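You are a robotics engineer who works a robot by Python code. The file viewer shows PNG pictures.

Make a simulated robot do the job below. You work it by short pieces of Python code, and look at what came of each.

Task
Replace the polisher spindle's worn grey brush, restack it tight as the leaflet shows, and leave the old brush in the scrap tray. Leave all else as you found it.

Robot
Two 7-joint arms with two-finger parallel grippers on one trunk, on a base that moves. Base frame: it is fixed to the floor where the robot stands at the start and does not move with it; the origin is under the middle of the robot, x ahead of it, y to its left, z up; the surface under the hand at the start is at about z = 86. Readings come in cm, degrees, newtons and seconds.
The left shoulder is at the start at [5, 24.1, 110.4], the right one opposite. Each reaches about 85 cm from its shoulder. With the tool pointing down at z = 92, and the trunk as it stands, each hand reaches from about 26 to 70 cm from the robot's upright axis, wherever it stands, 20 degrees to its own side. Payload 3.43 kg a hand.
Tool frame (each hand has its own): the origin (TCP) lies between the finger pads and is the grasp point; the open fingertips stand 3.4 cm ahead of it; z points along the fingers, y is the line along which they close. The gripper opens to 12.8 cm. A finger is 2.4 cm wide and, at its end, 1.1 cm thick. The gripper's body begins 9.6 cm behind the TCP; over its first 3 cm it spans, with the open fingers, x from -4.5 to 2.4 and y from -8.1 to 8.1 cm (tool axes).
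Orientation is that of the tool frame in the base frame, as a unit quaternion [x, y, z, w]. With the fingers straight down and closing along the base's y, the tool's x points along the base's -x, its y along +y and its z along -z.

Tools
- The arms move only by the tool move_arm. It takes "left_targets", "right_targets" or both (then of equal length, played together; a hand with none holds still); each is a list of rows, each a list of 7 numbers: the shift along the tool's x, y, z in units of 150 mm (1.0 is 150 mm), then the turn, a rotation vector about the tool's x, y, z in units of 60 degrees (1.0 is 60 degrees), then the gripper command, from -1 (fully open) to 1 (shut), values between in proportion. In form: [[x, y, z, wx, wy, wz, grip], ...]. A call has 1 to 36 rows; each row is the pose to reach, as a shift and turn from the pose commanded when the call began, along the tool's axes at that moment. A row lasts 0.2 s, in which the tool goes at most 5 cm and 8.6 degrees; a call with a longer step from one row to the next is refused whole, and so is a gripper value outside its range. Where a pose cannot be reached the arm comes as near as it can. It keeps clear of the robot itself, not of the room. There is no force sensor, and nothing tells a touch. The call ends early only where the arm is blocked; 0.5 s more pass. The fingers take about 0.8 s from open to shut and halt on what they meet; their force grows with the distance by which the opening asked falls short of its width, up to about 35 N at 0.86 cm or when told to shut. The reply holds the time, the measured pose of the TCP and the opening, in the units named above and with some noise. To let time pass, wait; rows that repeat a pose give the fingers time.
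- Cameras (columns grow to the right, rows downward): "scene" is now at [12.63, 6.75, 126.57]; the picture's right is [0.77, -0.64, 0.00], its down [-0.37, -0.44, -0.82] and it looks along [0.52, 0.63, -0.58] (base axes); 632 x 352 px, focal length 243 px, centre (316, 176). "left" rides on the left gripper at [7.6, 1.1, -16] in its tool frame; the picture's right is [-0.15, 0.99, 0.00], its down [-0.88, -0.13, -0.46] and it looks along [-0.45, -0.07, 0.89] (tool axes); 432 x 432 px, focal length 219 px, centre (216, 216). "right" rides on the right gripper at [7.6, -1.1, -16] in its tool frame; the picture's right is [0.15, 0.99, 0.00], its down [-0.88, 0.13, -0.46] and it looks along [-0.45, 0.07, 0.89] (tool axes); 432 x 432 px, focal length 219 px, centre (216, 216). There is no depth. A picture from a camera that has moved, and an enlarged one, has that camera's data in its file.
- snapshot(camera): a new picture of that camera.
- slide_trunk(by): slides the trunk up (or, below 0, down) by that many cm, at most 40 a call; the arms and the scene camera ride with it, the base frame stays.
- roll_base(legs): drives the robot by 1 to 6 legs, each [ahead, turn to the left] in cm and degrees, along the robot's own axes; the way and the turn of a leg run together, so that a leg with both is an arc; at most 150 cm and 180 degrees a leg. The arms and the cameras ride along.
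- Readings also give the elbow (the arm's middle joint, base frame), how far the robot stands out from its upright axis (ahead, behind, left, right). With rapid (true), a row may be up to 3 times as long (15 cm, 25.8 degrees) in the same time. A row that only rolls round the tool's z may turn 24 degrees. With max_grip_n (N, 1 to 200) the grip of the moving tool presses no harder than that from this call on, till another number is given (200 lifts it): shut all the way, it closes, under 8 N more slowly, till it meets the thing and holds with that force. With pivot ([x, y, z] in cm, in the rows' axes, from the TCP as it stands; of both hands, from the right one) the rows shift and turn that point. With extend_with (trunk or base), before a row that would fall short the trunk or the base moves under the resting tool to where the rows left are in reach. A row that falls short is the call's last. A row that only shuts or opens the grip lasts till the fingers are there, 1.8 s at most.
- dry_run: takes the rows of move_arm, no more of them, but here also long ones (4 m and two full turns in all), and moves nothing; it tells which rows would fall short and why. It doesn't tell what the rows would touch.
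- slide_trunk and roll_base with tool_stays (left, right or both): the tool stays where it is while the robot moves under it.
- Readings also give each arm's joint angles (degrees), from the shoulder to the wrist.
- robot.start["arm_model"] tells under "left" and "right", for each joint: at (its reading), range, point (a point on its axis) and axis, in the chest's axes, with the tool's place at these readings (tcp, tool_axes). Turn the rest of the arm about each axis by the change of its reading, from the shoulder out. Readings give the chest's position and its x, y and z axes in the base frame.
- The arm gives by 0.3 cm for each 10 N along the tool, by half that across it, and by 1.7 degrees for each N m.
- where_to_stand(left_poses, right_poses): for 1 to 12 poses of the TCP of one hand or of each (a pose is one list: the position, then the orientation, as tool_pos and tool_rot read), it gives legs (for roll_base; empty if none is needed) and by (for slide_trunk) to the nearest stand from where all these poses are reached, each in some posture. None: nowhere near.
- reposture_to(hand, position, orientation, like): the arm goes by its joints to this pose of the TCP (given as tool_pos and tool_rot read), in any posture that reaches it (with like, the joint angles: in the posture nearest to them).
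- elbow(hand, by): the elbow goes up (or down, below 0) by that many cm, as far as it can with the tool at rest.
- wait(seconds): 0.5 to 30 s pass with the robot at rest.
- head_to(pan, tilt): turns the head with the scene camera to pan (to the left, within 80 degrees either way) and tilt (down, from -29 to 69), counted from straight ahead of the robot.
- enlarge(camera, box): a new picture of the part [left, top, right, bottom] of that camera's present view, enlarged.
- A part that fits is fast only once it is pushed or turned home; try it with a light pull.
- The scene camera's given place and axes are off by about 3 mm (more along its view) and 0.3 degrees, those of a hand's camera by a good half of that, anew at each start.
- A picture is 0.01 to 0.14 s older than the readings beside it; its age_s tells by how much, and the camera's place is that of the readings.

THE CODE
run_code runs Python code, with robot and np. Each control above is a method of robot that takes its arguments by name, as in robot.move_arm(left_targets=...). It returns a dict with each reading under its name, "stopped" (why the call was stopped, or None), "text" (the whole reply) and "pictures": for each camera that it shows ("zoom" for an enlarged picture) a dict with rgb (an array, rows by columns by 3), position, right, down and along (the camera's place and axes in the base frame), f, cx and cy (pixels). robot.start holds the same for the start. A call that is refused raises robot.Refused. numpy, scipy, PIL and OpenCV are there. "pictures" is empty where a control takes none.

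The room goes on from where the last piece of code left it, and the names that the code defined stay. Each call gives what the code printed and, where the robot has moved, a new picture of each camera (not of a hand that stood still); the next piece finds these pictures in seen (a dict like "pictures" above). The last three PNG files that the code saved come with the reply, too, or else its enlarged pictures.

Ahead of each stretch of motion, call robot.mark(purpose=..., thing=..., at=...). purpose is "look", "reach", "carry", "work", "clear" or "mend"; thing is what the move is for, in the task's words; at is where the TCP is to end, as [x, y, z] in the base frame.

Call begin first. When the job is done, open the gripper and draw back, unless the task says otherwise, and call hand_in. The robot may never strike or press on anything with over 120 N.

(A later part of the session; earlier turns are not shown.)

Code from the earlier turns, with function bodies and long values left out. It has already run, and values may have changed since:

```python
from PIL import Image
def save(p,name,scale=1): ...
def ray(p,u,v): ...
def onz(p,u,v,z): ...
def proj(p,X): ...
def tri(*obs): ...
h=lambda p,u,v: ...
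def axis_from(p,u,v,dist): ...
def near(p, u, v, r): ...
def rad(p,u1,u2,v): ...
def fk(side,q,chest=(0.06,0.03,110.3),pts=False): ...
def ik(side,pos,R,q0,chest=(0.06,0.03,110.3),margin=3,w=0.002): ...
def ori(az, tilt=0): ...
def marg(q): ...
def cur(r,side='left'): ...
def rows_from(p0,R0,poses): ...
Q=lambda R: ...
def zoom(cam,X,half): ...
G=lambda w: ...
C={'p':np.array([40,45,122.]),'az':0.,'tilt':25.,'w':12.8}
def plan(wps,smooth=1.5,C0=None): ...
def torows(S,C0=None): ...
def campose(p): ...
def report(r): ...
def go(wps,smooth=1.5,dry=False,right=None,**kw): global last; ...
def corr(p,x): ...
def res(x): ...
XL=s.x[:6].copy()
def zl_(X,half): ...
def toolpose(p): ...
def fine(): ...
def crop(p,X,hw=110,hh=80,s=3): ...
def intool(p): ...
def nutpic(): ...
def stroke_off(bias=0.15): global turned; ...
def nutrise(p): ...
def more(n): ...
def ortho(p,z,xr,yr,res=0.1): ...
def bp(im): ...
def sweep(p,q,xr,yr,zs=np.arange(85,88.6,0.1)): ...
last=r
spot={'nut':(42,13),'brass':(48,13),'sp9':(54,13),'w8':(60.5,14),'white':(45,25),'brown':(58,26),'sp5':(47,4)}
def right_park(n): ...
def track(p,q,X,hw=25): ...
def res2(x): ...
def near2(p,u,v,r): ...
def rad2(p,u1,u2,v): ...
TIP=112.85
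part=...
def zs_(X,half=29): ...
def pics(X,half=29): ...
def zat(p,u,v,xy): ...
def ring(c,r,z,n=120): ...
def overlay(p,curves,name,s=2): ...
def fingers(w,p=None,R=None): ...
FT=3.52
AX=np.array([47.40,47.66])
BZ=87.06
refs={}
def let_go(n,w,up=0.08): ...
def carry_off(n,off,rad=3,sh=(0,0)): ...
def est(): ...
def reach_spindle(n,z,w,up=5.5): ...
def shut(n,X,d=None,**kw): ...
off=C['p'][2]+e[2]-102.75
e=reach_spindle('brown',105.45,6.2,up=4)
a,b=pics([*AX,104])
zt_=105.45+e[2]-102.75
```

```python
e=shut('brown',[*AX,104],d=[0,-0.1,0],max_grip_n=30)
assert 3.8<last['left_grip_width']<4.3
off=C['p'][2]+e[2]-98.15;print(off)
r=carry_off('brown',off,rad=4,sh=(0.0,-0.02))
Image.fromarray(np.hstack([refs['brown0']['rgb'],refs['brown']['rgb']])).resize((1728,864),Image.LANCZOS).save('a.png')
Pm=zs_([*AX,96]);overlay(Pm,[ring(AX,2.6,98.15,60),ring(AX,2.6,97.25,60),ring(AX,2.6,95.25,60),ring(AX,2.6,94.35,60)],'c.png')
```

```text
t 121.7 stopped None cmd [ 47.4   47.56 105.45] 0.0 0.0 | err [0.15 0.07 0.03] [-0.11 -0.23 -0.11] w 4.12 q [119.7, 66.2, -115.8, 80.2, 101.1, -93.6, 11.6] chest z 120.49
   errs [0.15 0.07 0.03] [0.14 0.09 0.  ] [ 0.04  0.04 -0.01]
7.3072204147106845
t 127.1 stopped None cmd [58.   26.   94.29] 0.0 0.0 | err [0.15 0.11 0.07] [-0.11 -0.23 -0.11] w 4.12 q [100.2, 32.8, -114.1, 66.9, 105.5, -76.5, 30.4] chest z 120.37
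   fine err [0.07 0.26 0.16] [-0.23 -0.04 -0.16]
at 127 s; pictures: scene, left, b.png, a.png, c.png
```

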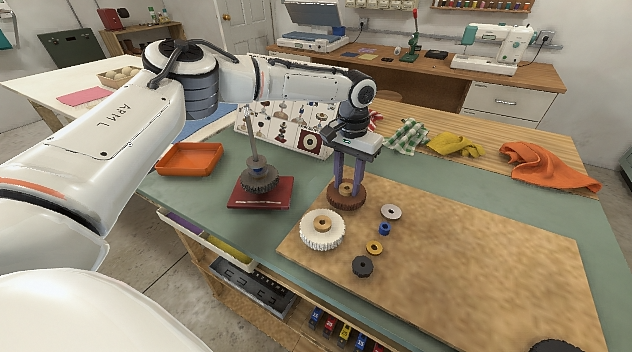

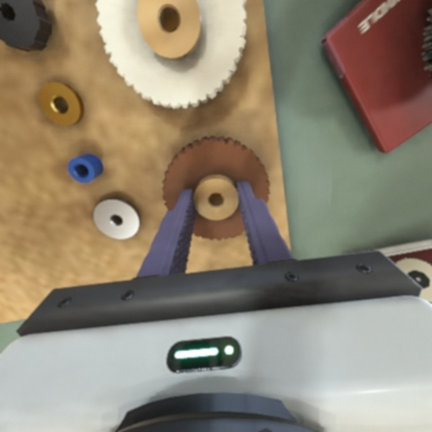

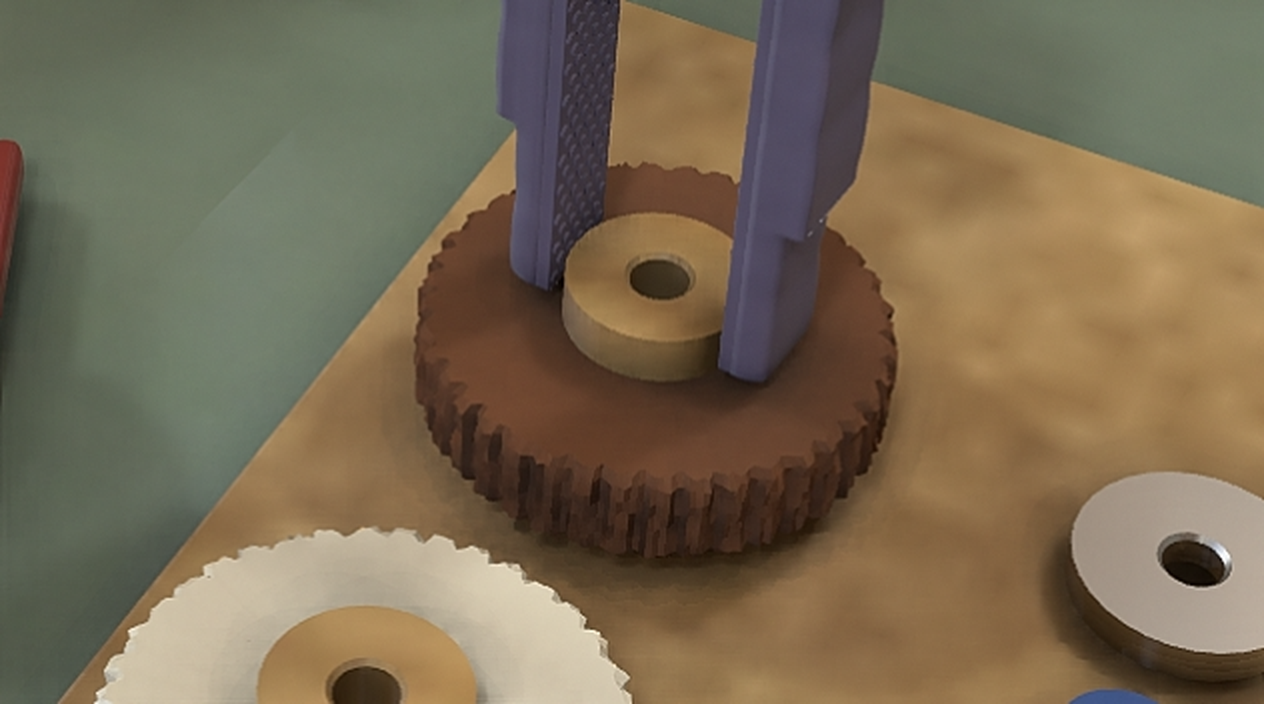

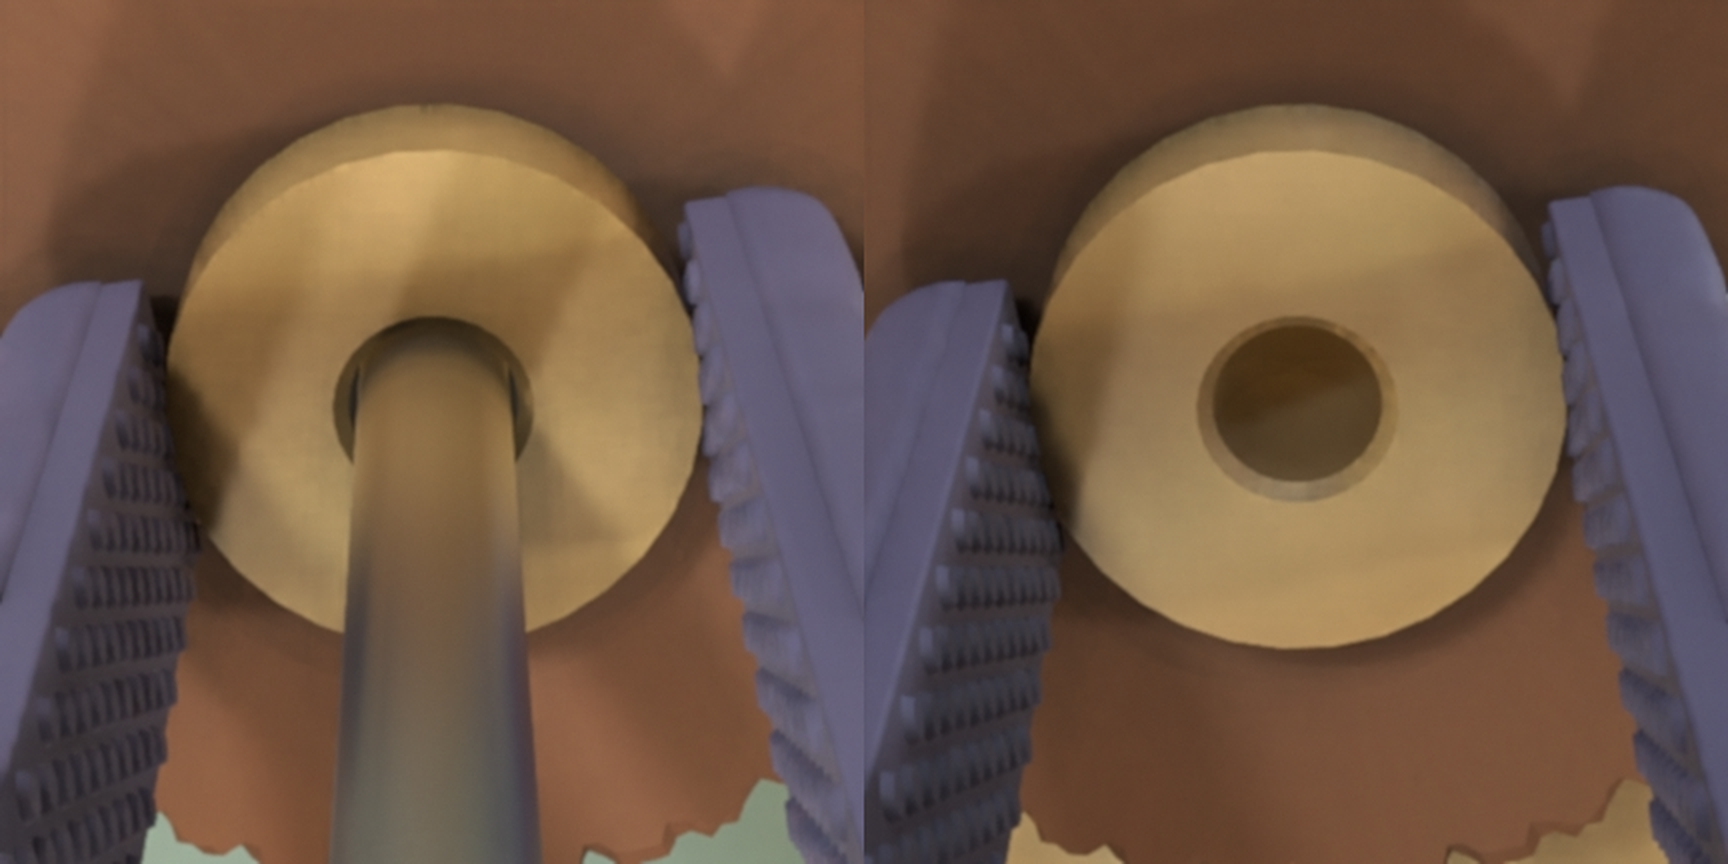

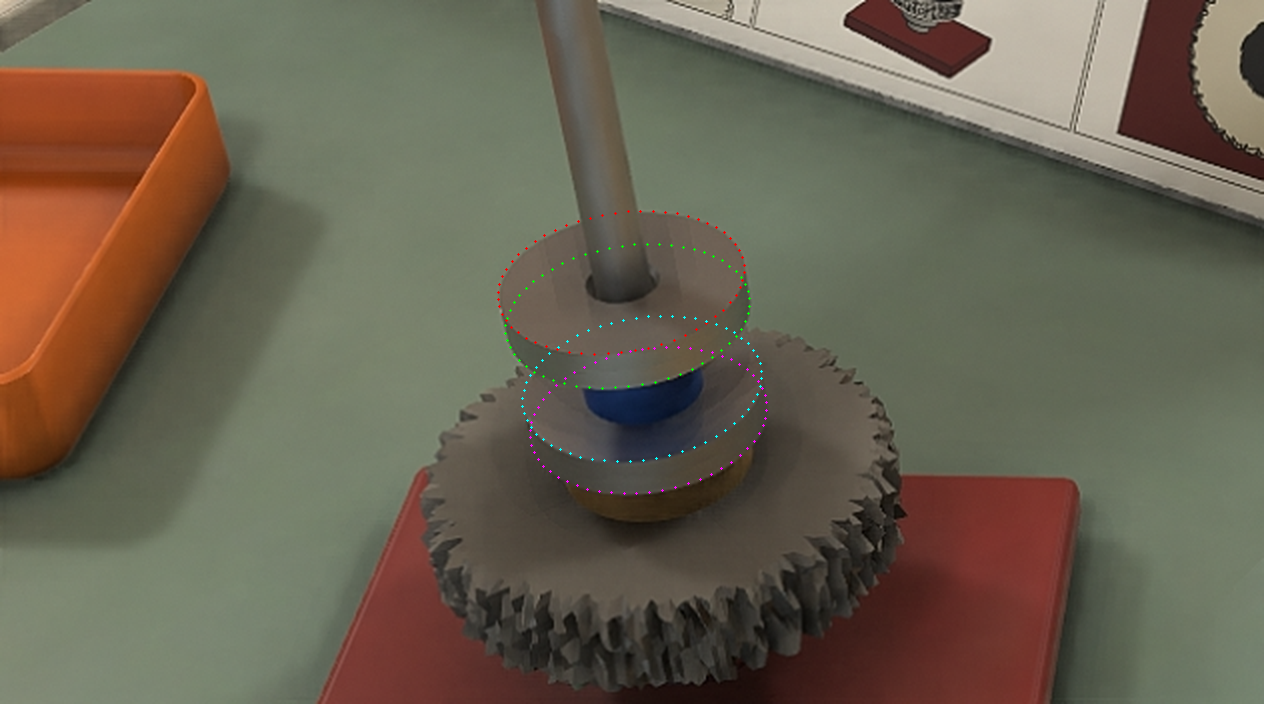

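```python
TH=30;AZ=15
def tcp(xy,zT,b,az=AZ,th=TH):
    R=ori(az,th);hh=np.array([np.cos(np.radians(az)),np.sin(np.radians(az)),0])
    return np.array([*xy,zT])+b*hh-FT*R[:,2]
part.update({'w6':dict(bot=97.25,top=98.15,d=5.2,zT=97.1,b=0.2,name='middle steel washer'),
'sp5':dict(bot=95.25,top=97.25,d=2.6,zT=96.1,b=0.45,name='lower blue spacer'),
'w4':dict(bot=94.35,top=95.25,d=5.2,zT=94.25,b=0.2,name='lower steel washer'),
'old':dict(bot=89.75,top=94.35,d=10.6,zT=90.95,b=0.5,name='worn grey brush')})
H=np.array([np.cos(np.radians(AZ)),np.sin(np.radians(AZ))]);Lf=np.array([-H[1],H[0]])
def reach_tilt_wp(n,w,up=4,above=4.0,back=6.0):
    P=part[n];zT=P['zT'];b=P['b']
    return [dict(d=[0,0,up],v=3),
      dict(p=tcp(AX-H*(back+1)-Lf*7,zT+above+1.5,b),az=AZ,tilt=TH,w=w),
      dict(p=tcp(AX-H*back-Lf*0.3,zT+above+0.5,b),v=3),
      dict(p=tcp(AX-H*(back-2),zT+above-0.5,b),v=2),
      dict(p=tcp(AX,zT+1.8,b),v=2),dict(p=tcp(AX,zT,b),v=0.8)]
wp=reach_tilt_wp('w6',7.2)
go(wp+[dict(p=tcp(AX,115,0.2)),dict(p=tcp(AX+[5,-9],115,0.2)),dict(p=tcp((58,26),91.6,0.2))],dry=True)
S=plan(wp);q=np.array(last['left_joint angles'])
for s_ in S[::2]:
    q,e=ik('left',s_[:3],ori(s_[3],s_[4]),q,(0,0,120.4));print(s_,q.round(0),round(e,2))
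print('brown at',onz(zs_([58,26,91.6]),0,0,91.66) if 0 else onz(corr(robot.snapshot(camera='left')['pictures']['left'],XL),180+434/12,166+409/12,91.66))
```

```text
30 rows; every row is in reach
[58.  26.  95.2  0.   0.   0. ] [ 101.   33. -114.   67.  106.  -77.   31.] 0.0
[55.63 27.76 99.31  2.09  4.17  1.  ] [ 108.   41. -114.   81.  103.  -77.   38.] 0.0
[ 49.63  32.23 101.9    7.36  14.73   3.53] [ 116.   61. -115.  107.   90.  -76.   52.] 0.0
[ 43.62  36.69 104.49  12.64  25.29   6.07] [ 121.   80. -112.  126.   78.  -81.   59.] 0.0
[ 40.59  41.76 105.19  15.    30.     7.2 ] [ 123.   95. -110.  131.   73.  -83.   52.] 0.0
[ 41.25  45.85 104.08  15.    30.     7.2 ] [ 122.   98. -110.  126.   72.  -80.   43.] 0.0
[ 44.52  46.89 102.55  15.    30.     7.2 ] [ 120.   93. -113.  119.   72.  -74.   43.] 0.0
[ 45.89  47.26 101.06  15.    30.     7.2 ] [ 118.   91. -115.  116.   71.  -70.   43.] 0.0
[ 45.89  47.26 100.15  15.    30.     7.2 ] [ 117.   91. -116.  116.   70.  -68.   44.] 0.0
brown at [58.07 26.26 91.66]
at 127 s; pictures: scene
```

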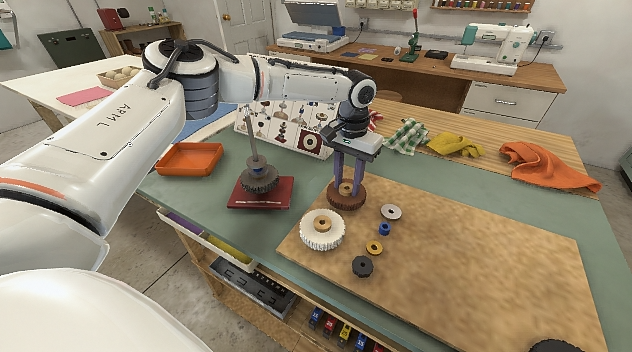

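```python
AZ=20
H=np.array([np.cos(np.radians(AZ)),np.sin(np.radians(AZ))]);Lf=np.array([-H[1],H[0]])
def tcp(xy,zT,b,az=None,th=TH):
    az=AZ if az is None else az
    R=ori(az,th);hh=np.array([np.cos(np.radians(az)),np.sin(np.radians(az)),0])
    return np.array([*xy,zT])+b*hh-FT*R[:,2]
def b2t(X,e=0):   # base points into the commanded (plus measured error) tool frame
    return (np.asarray(X)-C['p']-e)@ori(C['az'],C['tilt'])
def show(xy,P,e,dz=0,half=29):
    a,b=pics([*xy,P['top']+dz],half)
    rr=[ring(xy,min(P['d']/2,2.6) if P['d']<6 else 2.1,P['top']+dz,60),ring(xy,0.78,P['top']+dz,30)]
    overlay(a,[b2t(x,e) for x in rr],'a.png');overlay(b,rr+[fingers(last['left_grip_width'],C['p']+e+0.12*ori(C['az'],C['tilt'])[:,2])],'b.png');return a,b
let_go('brown',6.0,0.1)
robot.mark(purpose='reach',thing=part['w6']['name'],at=list(tcp(AX,97.1,0.2)))
go(reach_tilt_wp('w6',7.4,up=3));e=est()
a,b=show(AX,part['w6'],e*[0,0,1])
```

```text
t 128.1 stopped None cmd [58.   26.   94.39] 0.0 0.0 | err [0.09 0.15 0.06] [-0.11 -0.23 -0.11] w 6.03 q [100.3, 32.9, -114.1, 67.3, 105.5, -76.5, 30.6] chest z 120.36
t 131.6 stopped None cmd [ 45.93  47.13 100.15] 20.0 30.0 | err [-0.   -0.09 -0.09] [-0.09 -0.15  0.  ] w 7.42 q [119.0, 89.2, -119.1, 116.6, 67.4, -70.0, 51.6] chest z 120.54
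   errs [-0.   -0.09 -0.09] [0.12 0.05 0.04] [ 0.07 -0.01  0.  ]
at 132 s; pictures: scene, left, a.png, b.png
```

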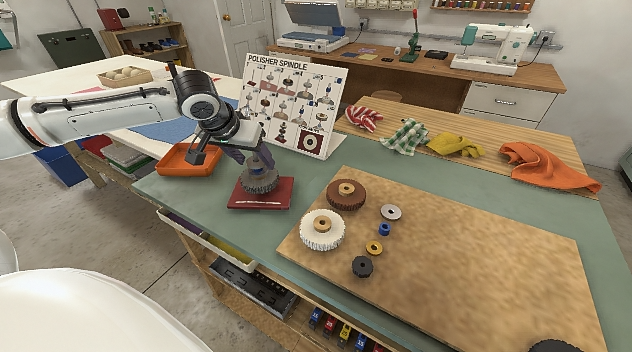

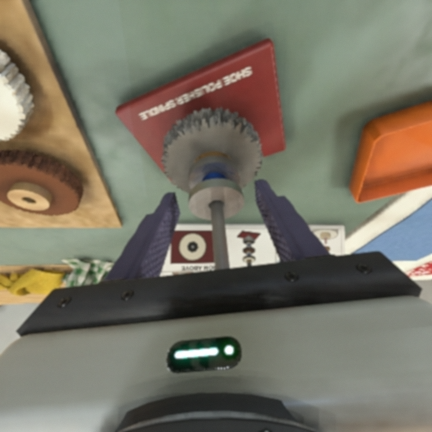

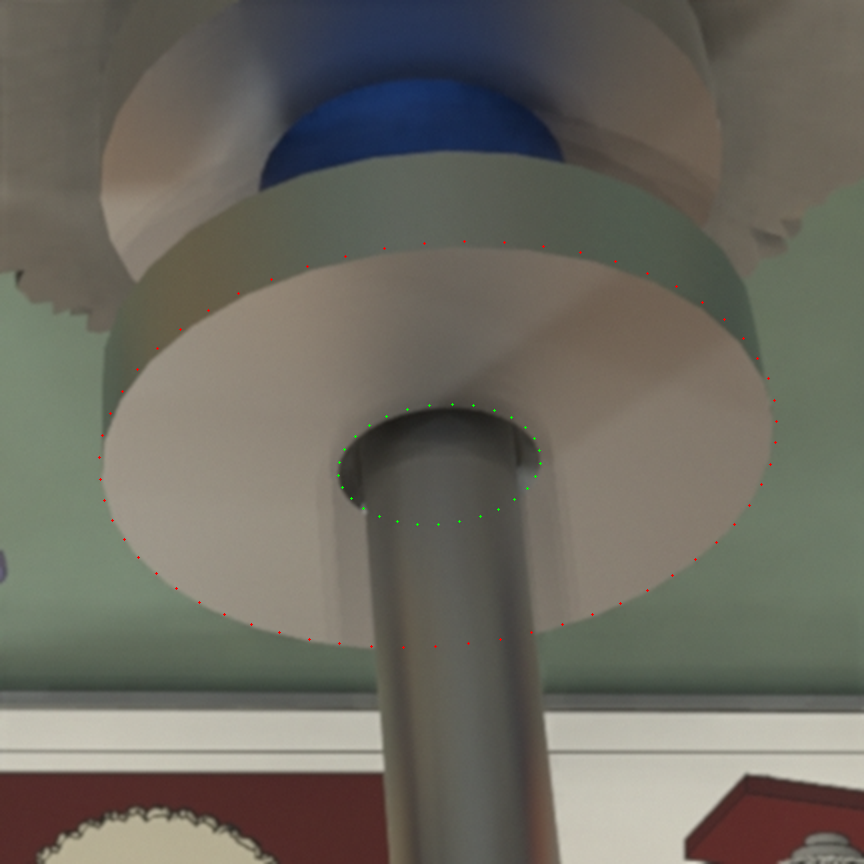

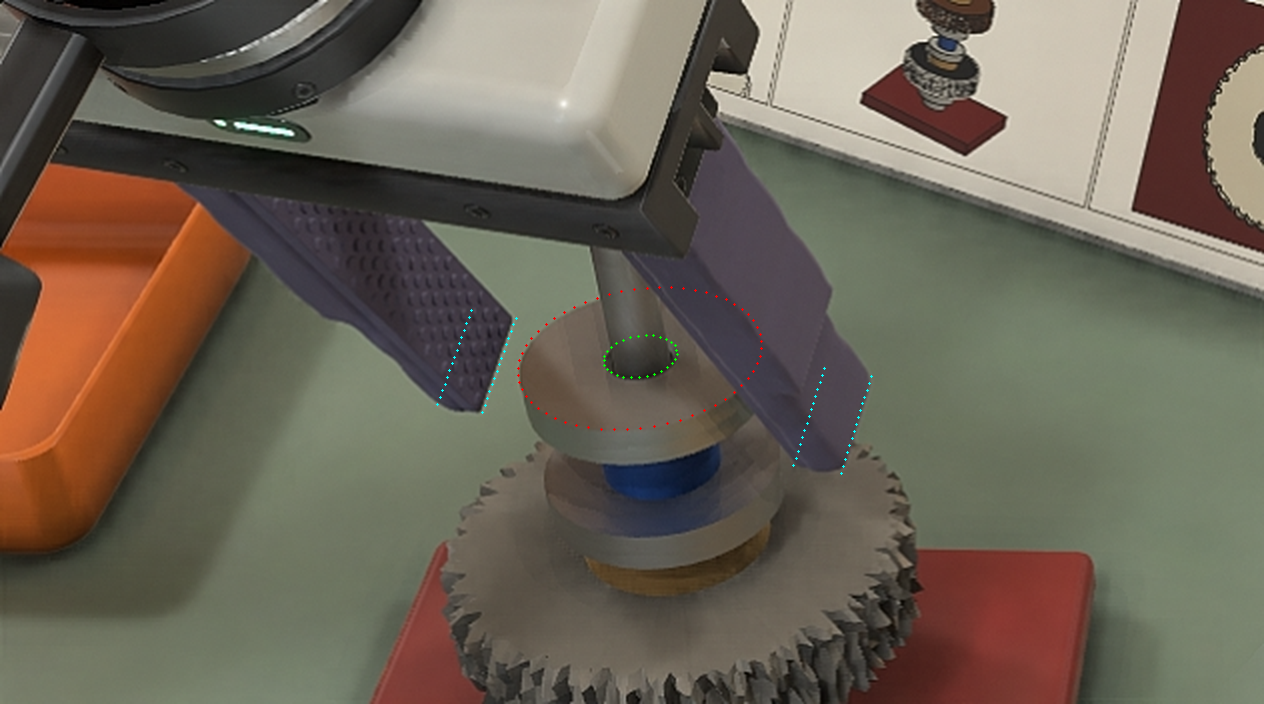

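```python
spot.update({'w6':(58.08,26.2),'w4':(44.7,24.87)});base={'w6':BZ+4.6,'w4':BZ+4.6,'sp5':BZ}
def carry_off_t(n,ez,sh=(0,0),rad=3,clear=2.3):
    P=part[n];b_=P['b'];zT=P['zT']+ez;P['rel']=rel=zT-P['bot'];xy=np.array(spot[n]);ax=AX+np.array(sh);z0=base[n]+rel
    robot.mark(purpose='carry',thing=P['name'],at=list(tcp(xy,z0,b_)))
    d=xy-AX;d/=np.linalg.norm(d);side=AX+d*(rad+7.5)
    wp=[dict(p=tcp(ax,P['zT']+0.8,b_),v=0.8),dict(p=tcp(ax,TIP+rel,b_),v=1.6),dict(p=tcp(ax,TIP+rel+clear,b_),v=1.1),dict(p=tcp(side,TIP+rel+clear,b_)),dict(p=tcp(xy,z0+7,b_)),dict(p=tcp(xy,z0+1,b_),v=3),dict(p=tcp(xy,z0-0.06,b_),v=0.5)]
    r=go(wp);e=est();P['set']=dict(C)
    a,b=show(xy,P,e,dz=base[n]-P['bot']);refs[n]=a
    Image.fromarray(np.hstack([refs[n+'0']['rgb'],a['rgb']])).resize((1728,864),Image.LANCZOS).save('a.png');return e
e=shut('w6',[*AX,98],max_grip_n=25)
assert 4.8<last['left_grip_width']<5.3
e=carry_off_t('w6',e[2],sh=(0.02,0))
```

```text
t 132.7 stopped None cmd [ 45.93  47.13 100.15] 20.0 30.0 | err [-0.  -0.1 -0.1] [-0.09 -0.15  0.  ] w 4.98 q [119.0, 89.2, -119.1, 116.6, 67.3, -70.0, 51.6] chest z 120.54
   errs [-0.  -0.1 -0.1] [0.11 0.04 0.04] [0.09 0.03 0.02]
t 138.2 stopped None cmd [56.61 25.67 94.48] 20.0 30.0 | err [-0.03 -0.01  0.13] [-0.09 -0.15  0.  ] w 4.97 q [102.7, 43.5, -117.5, 103.3, 62.9, -65.9, 89.1] chest z 120.83
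   errs [-0.03 -0.01  0.13] [-0.03  0.19 -0.05] [-0.02 -0.    0.05]
at 138 s; pictures: scene, left, b.png, a.png
```

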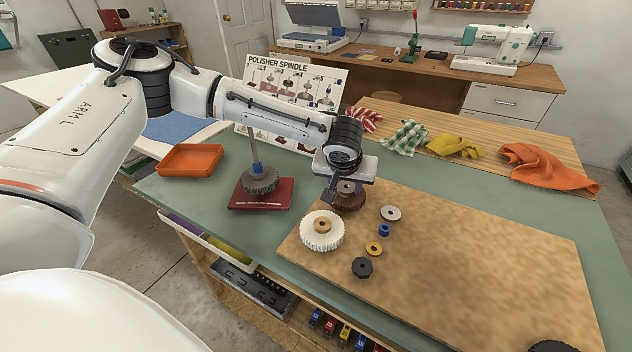

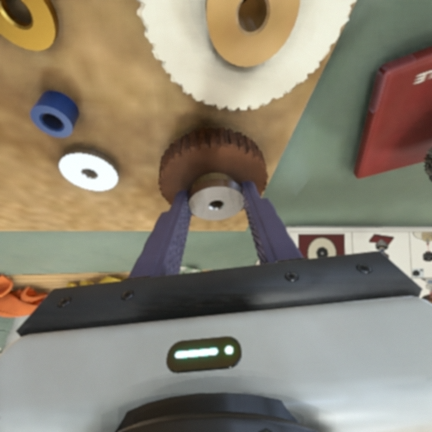

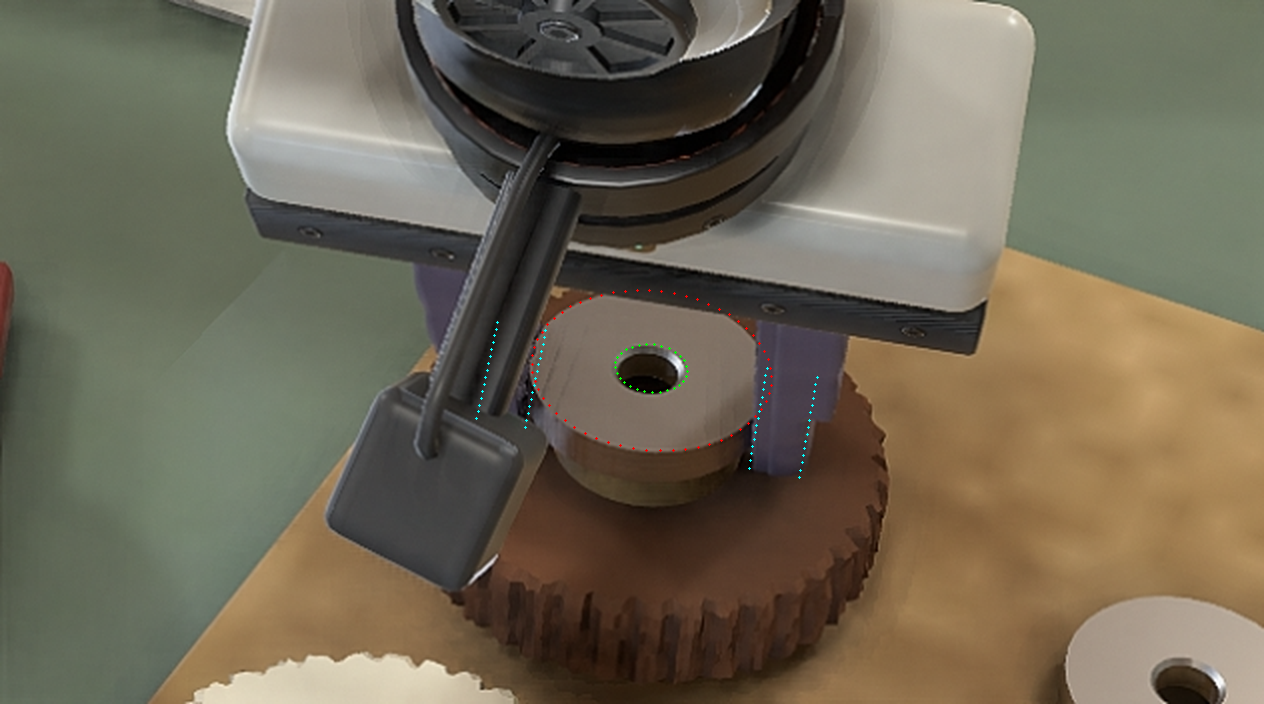

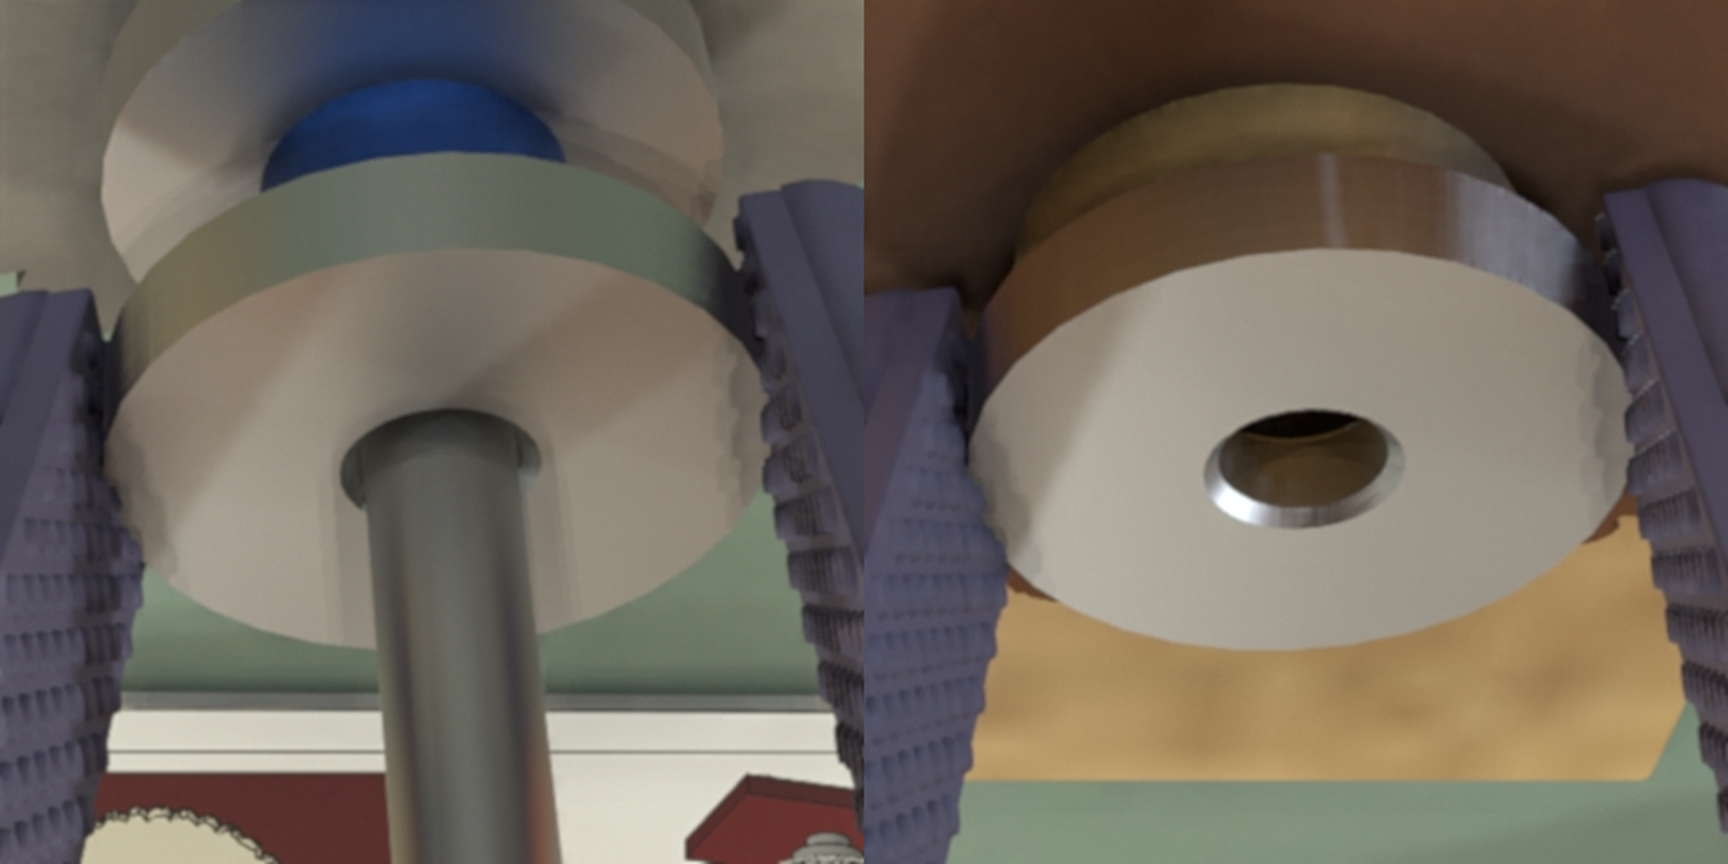

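```python
let_go('w6',7.0,0.03)
robot.mark(purpose='reach',thing=part['sp5']['name'],at=list(tcp(AX,96.1,0.45)))
go(reach_tilt_wp('sp5',5.0,up=3.5));e=est()
a,b=show(AX,part['sp5'],e*[0,0,1])
go([dict(p=tcp(AX,116,0.45)),dict(p=tcp(AX+[0,-10],116,0.45)),dict(p=tcp((47,4),95,0.45,az=-10),az=-10),dict(p=tcp((47,4),87.9,0.45,az=-10))],dry=True)
```

```text
t 139.2 stopped None cmd [56.61 25.67 94.51] 20.0 30.0 | err [-0.02  0.    0.08] [-0.09 -0.15  0.  ] w 6.94 q [102.7, 43.6, -117.5, 103.3, 62.8, -66.0, 89.1] chest z 120.83
t 142.7 stopped None cmd [46.17 47.21 99.15] 20.0 30.0 | err [ 0.06  0.06 -0.1 ] [-0.01 -0.13  0.14] w 5.06 q [114.3, 89.0, -116.6, 116.2, 66.0, -68.0, 52.2] chest z 120.67
   errs [ 0.06  0.06 -0.1 ] [ 0.06  0.22 -0.03] [0.03 0.04 0.04]
20 rows; every row is in reach
at 143 s; pictures: scene, left, a.png, b.png
```

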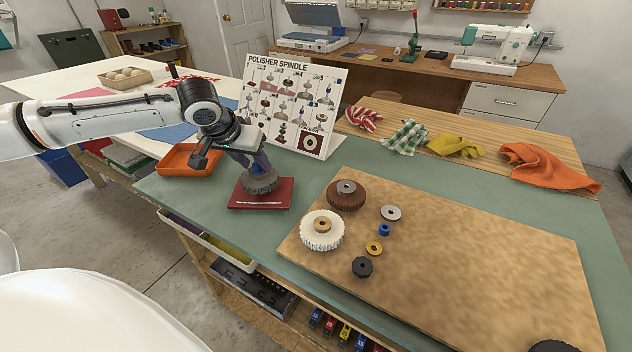

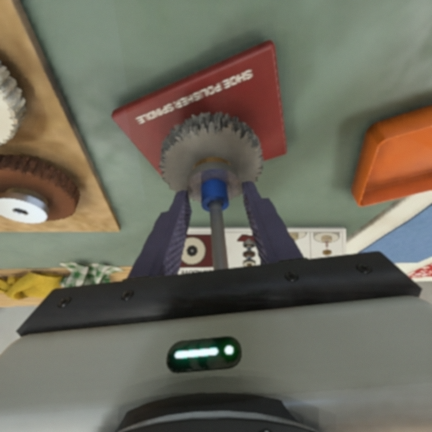

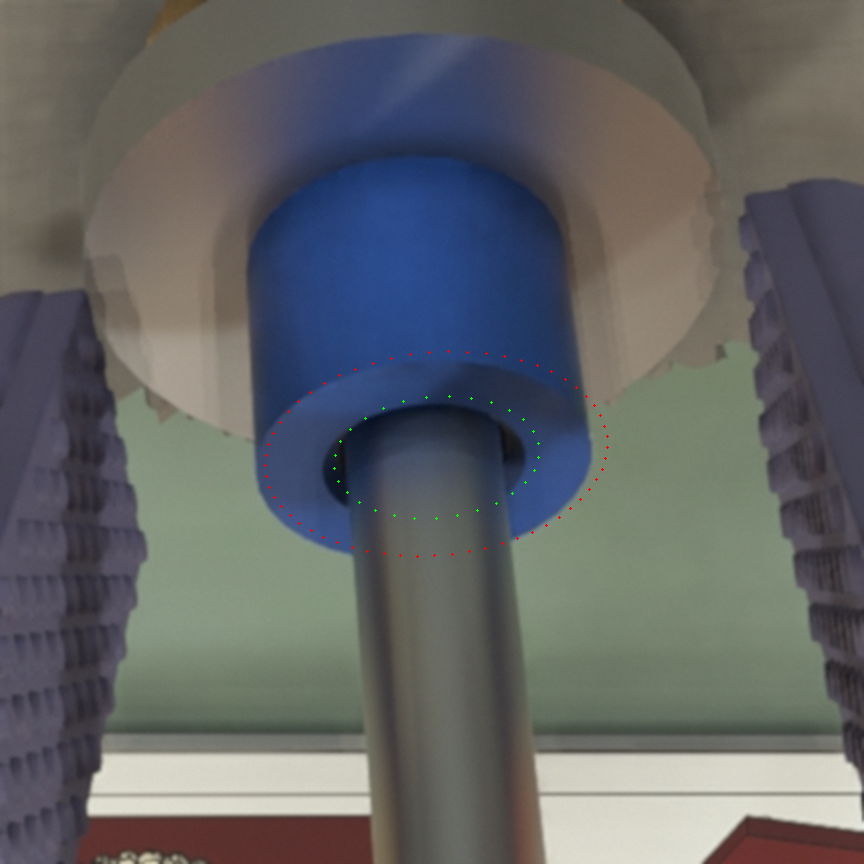

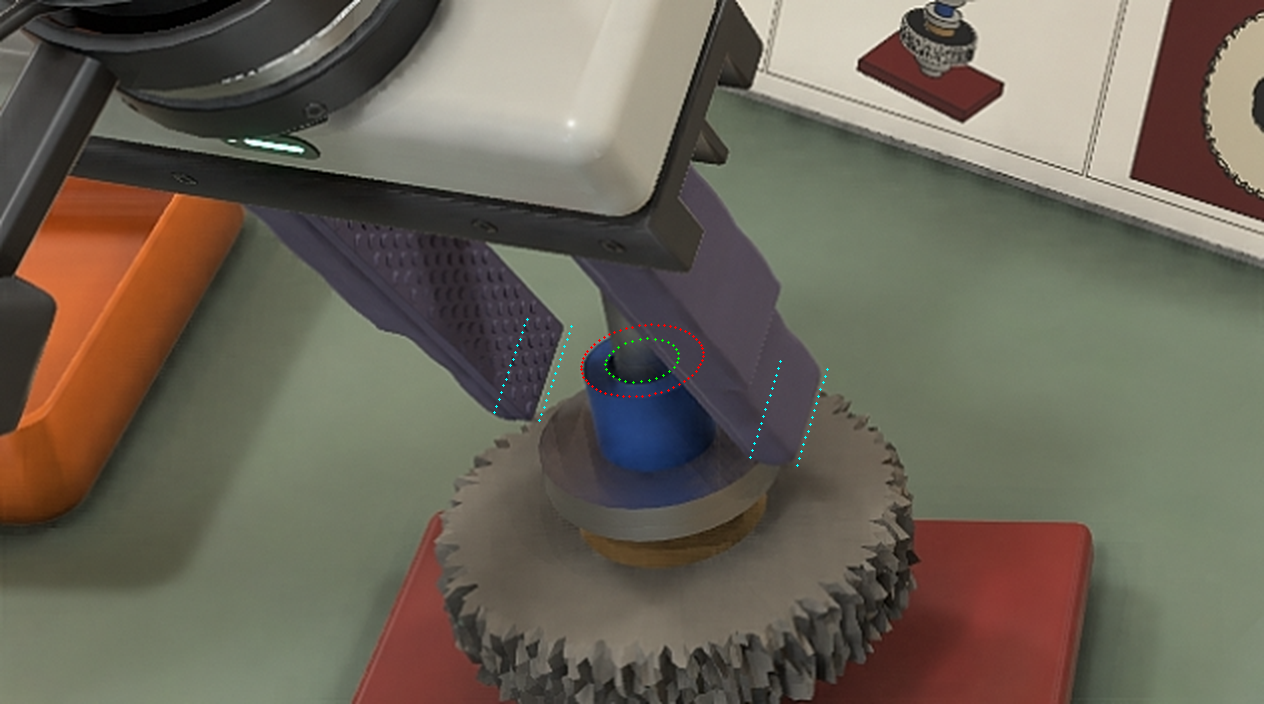

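```python
def carry_off_t(n,ez,sh=(0,0),rad=3,clear=2.3,az2=None):
    az2=AZ if az2 is None else az2
    P=part[n];b_=P['b'];zT=P['zT']+ez;P['rel']=rel=zT-P['bot'];xy=np.array(spot[n]);ax=AX+np.array(sh);z0=base[n]+rel
    robot.mark(purpose='carry',thing=P['name'],at=list(tcp(xy,z0,b_,az2)))
    d=xy-AX;d/=np.linalg.norm(d);side=AX+d*(rad+7.5)
    wp=[dict(p=tcp(ax,P['zT']+0.8,b_),v=0.8),dict(p=tcp(ax,TIP+rel,b_),v=1.6),dict(p=tcp(ax,TIP+rel+clear,b_),v=1.1),dict(p=tcp(side,TIP+rel+clear,b_)),dict(p=tcp(xy,z0+7,b_,az2),az=az2),dict(p=tcp(xy,z0+1,b_,az2),v=3),dict(p=tcp(xy,z0-0.06,b_,az2),v=0.5)]
    r=go(wp);e=est();P['set']=dict(C)
    a,b=show(xy,P,e,dz=base[n]-P['bot']);refs[n]=a
    Image.fromarray(np.hstack([refs[n+'0']['rgb'],a['rgb']])).resize((1728,864),Image.LANCZOS).save('a.png');return e
e=shut('sp5',[*AX,97],d=[*(-0.05*Lf),0.04],max_grip_n=22)
assert 2.2<last['left_grip_width']<2.7
e=carry_off_t('sp5',e[2]+0.04,az2=-10)
```

```text
t 144.4 stopped None cmd [46.19 47.16 99.19] 20.0 30.0 | err [ 0.06  0.07 -0.15] [ 0.   -0.02  0.04] w 2.43 q [114.3, 89.2, -116.6, 116.2, 66.0, -67.9, 52.1] chest z 120.67
   errs [ 0.06  0.07 -0.15] [ 0.09  0.14 -0.08] [-0.03  0.17 -0.02]
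t 150.9 stopped None cmd [45.71  4.23 90.86] -10.0 30.0 | err [ 0.03 -0.02  0.  ] [-0.03  0.23  0.01] w 2.43 q [98.8, 21.1, -116.8, 116.8, 53.9, -65.9, 98.4] chest z 120.42
   errs [ 0.03 -0.02  0.  ] [ 0.23 -0.07  0.18] [0.08 0.02 0.08]
at 151 s; pictures: scene, left, b.png, a.png
```

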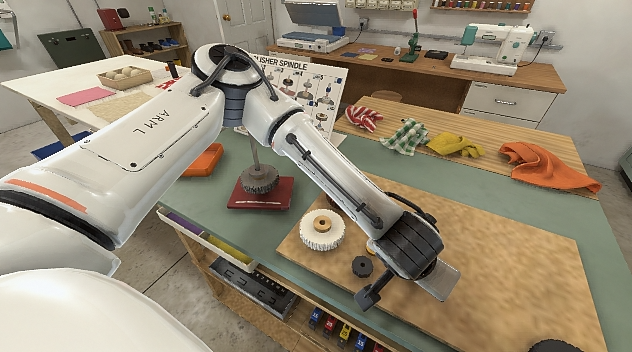

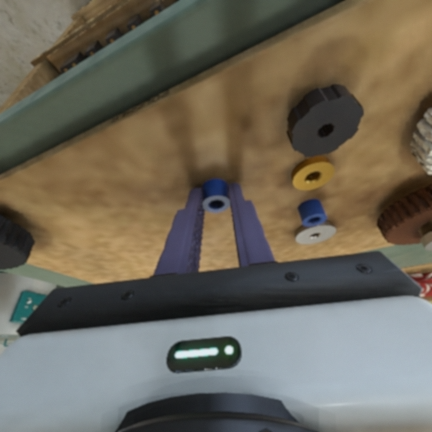

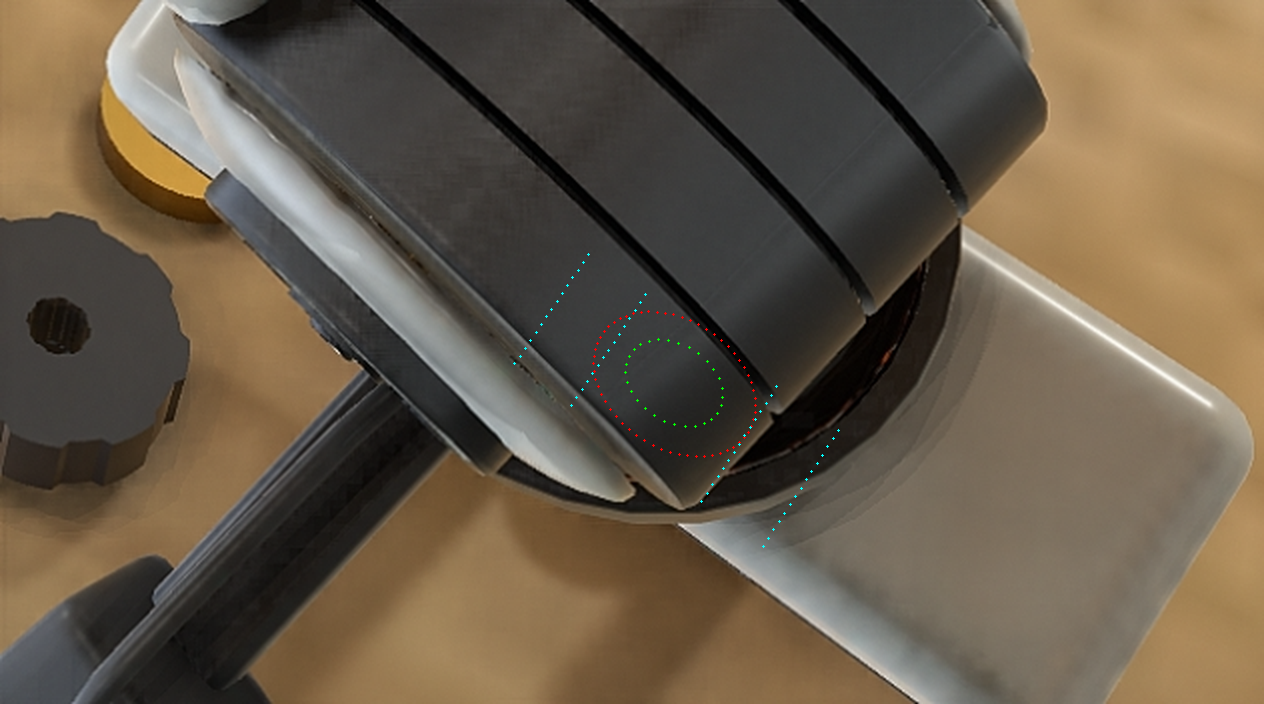

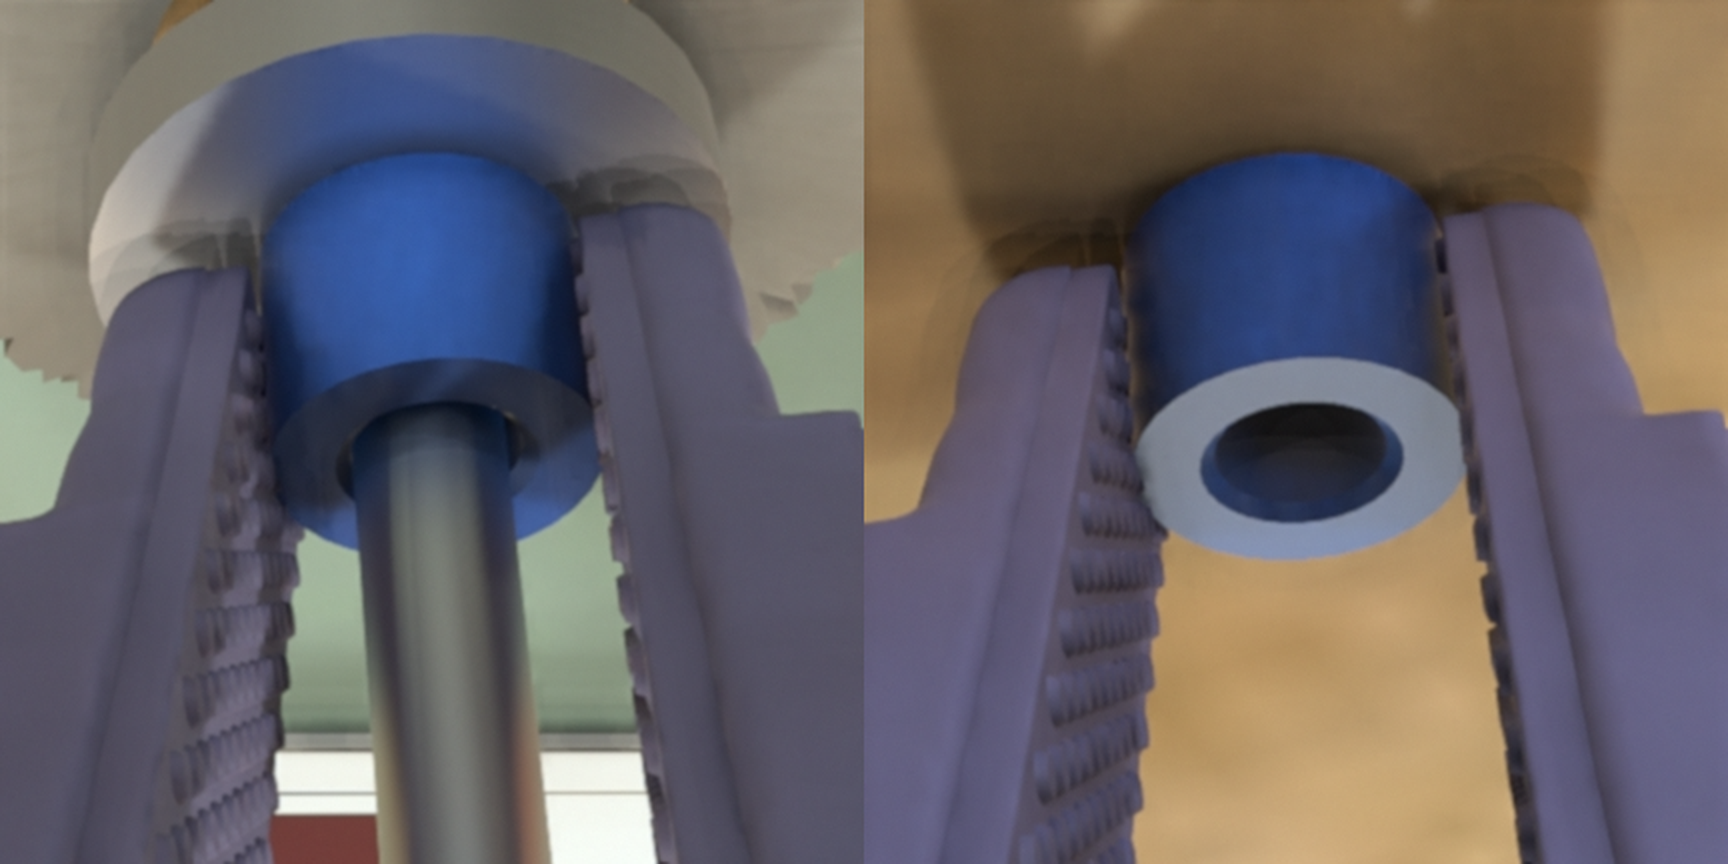

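```python
let_go('sp5',4.4,0.06)
robot.mark(purpose='reach',thing=part['w4']['name'],at=list(tcp(AX,94.3,0.2)))
part['w4']['zT']=94.3
go(reach_tilt_wp('w4',7.4,up=7.5));e=est()
a,b=show(AX,part['w4'],e*[0,0,1])
Wz=zs_([44.7,24.9,91.6]);overlay(Wz,[ring(spot['w4'],2.1,91.66,60),ring(spot['w4'],0.78,91.66,30)],'c.png')
go([dict(p=tcp(AX,115,0.2)),dict(p=tcp(AX+[-1,-10],115,0.2)),dict(p=tcp(spot['w4'],98,0.2,az=0),az=0),dict(p=tcp(spot['w4'],91.5,0.2,az=0))],dry=True)
```

```text
t 152.1 stopped None cmd [45.71  4.23 90.92] -10.0 30.0 | err [ 0.03  0.15 -0.02] [-0.14  0.24 -0.02] w 4.38 q [98.8, 21.3, -116.9, 116.9, 53.9, -65.8, 98.2] chest z 120.42
t 156.7 stopped None cmd [45.93 47.13 97.35] 20.0 30.0 | err [0.05 0.01 0.17] [ 0.13 -0.11  0.06] w 7.36 q [114.3, 89.2, -119.8, 116.7, 63.8, -65.5, 53.8] chest z 120.54
   errs [0.05 0.01 0.17] [0.18 0.06 0.05] [ 0.02 -0.01  0.05]
16 rows; every row is in reach
at 157 s; pictures: scene, left, a.png, b.png, c.png
```

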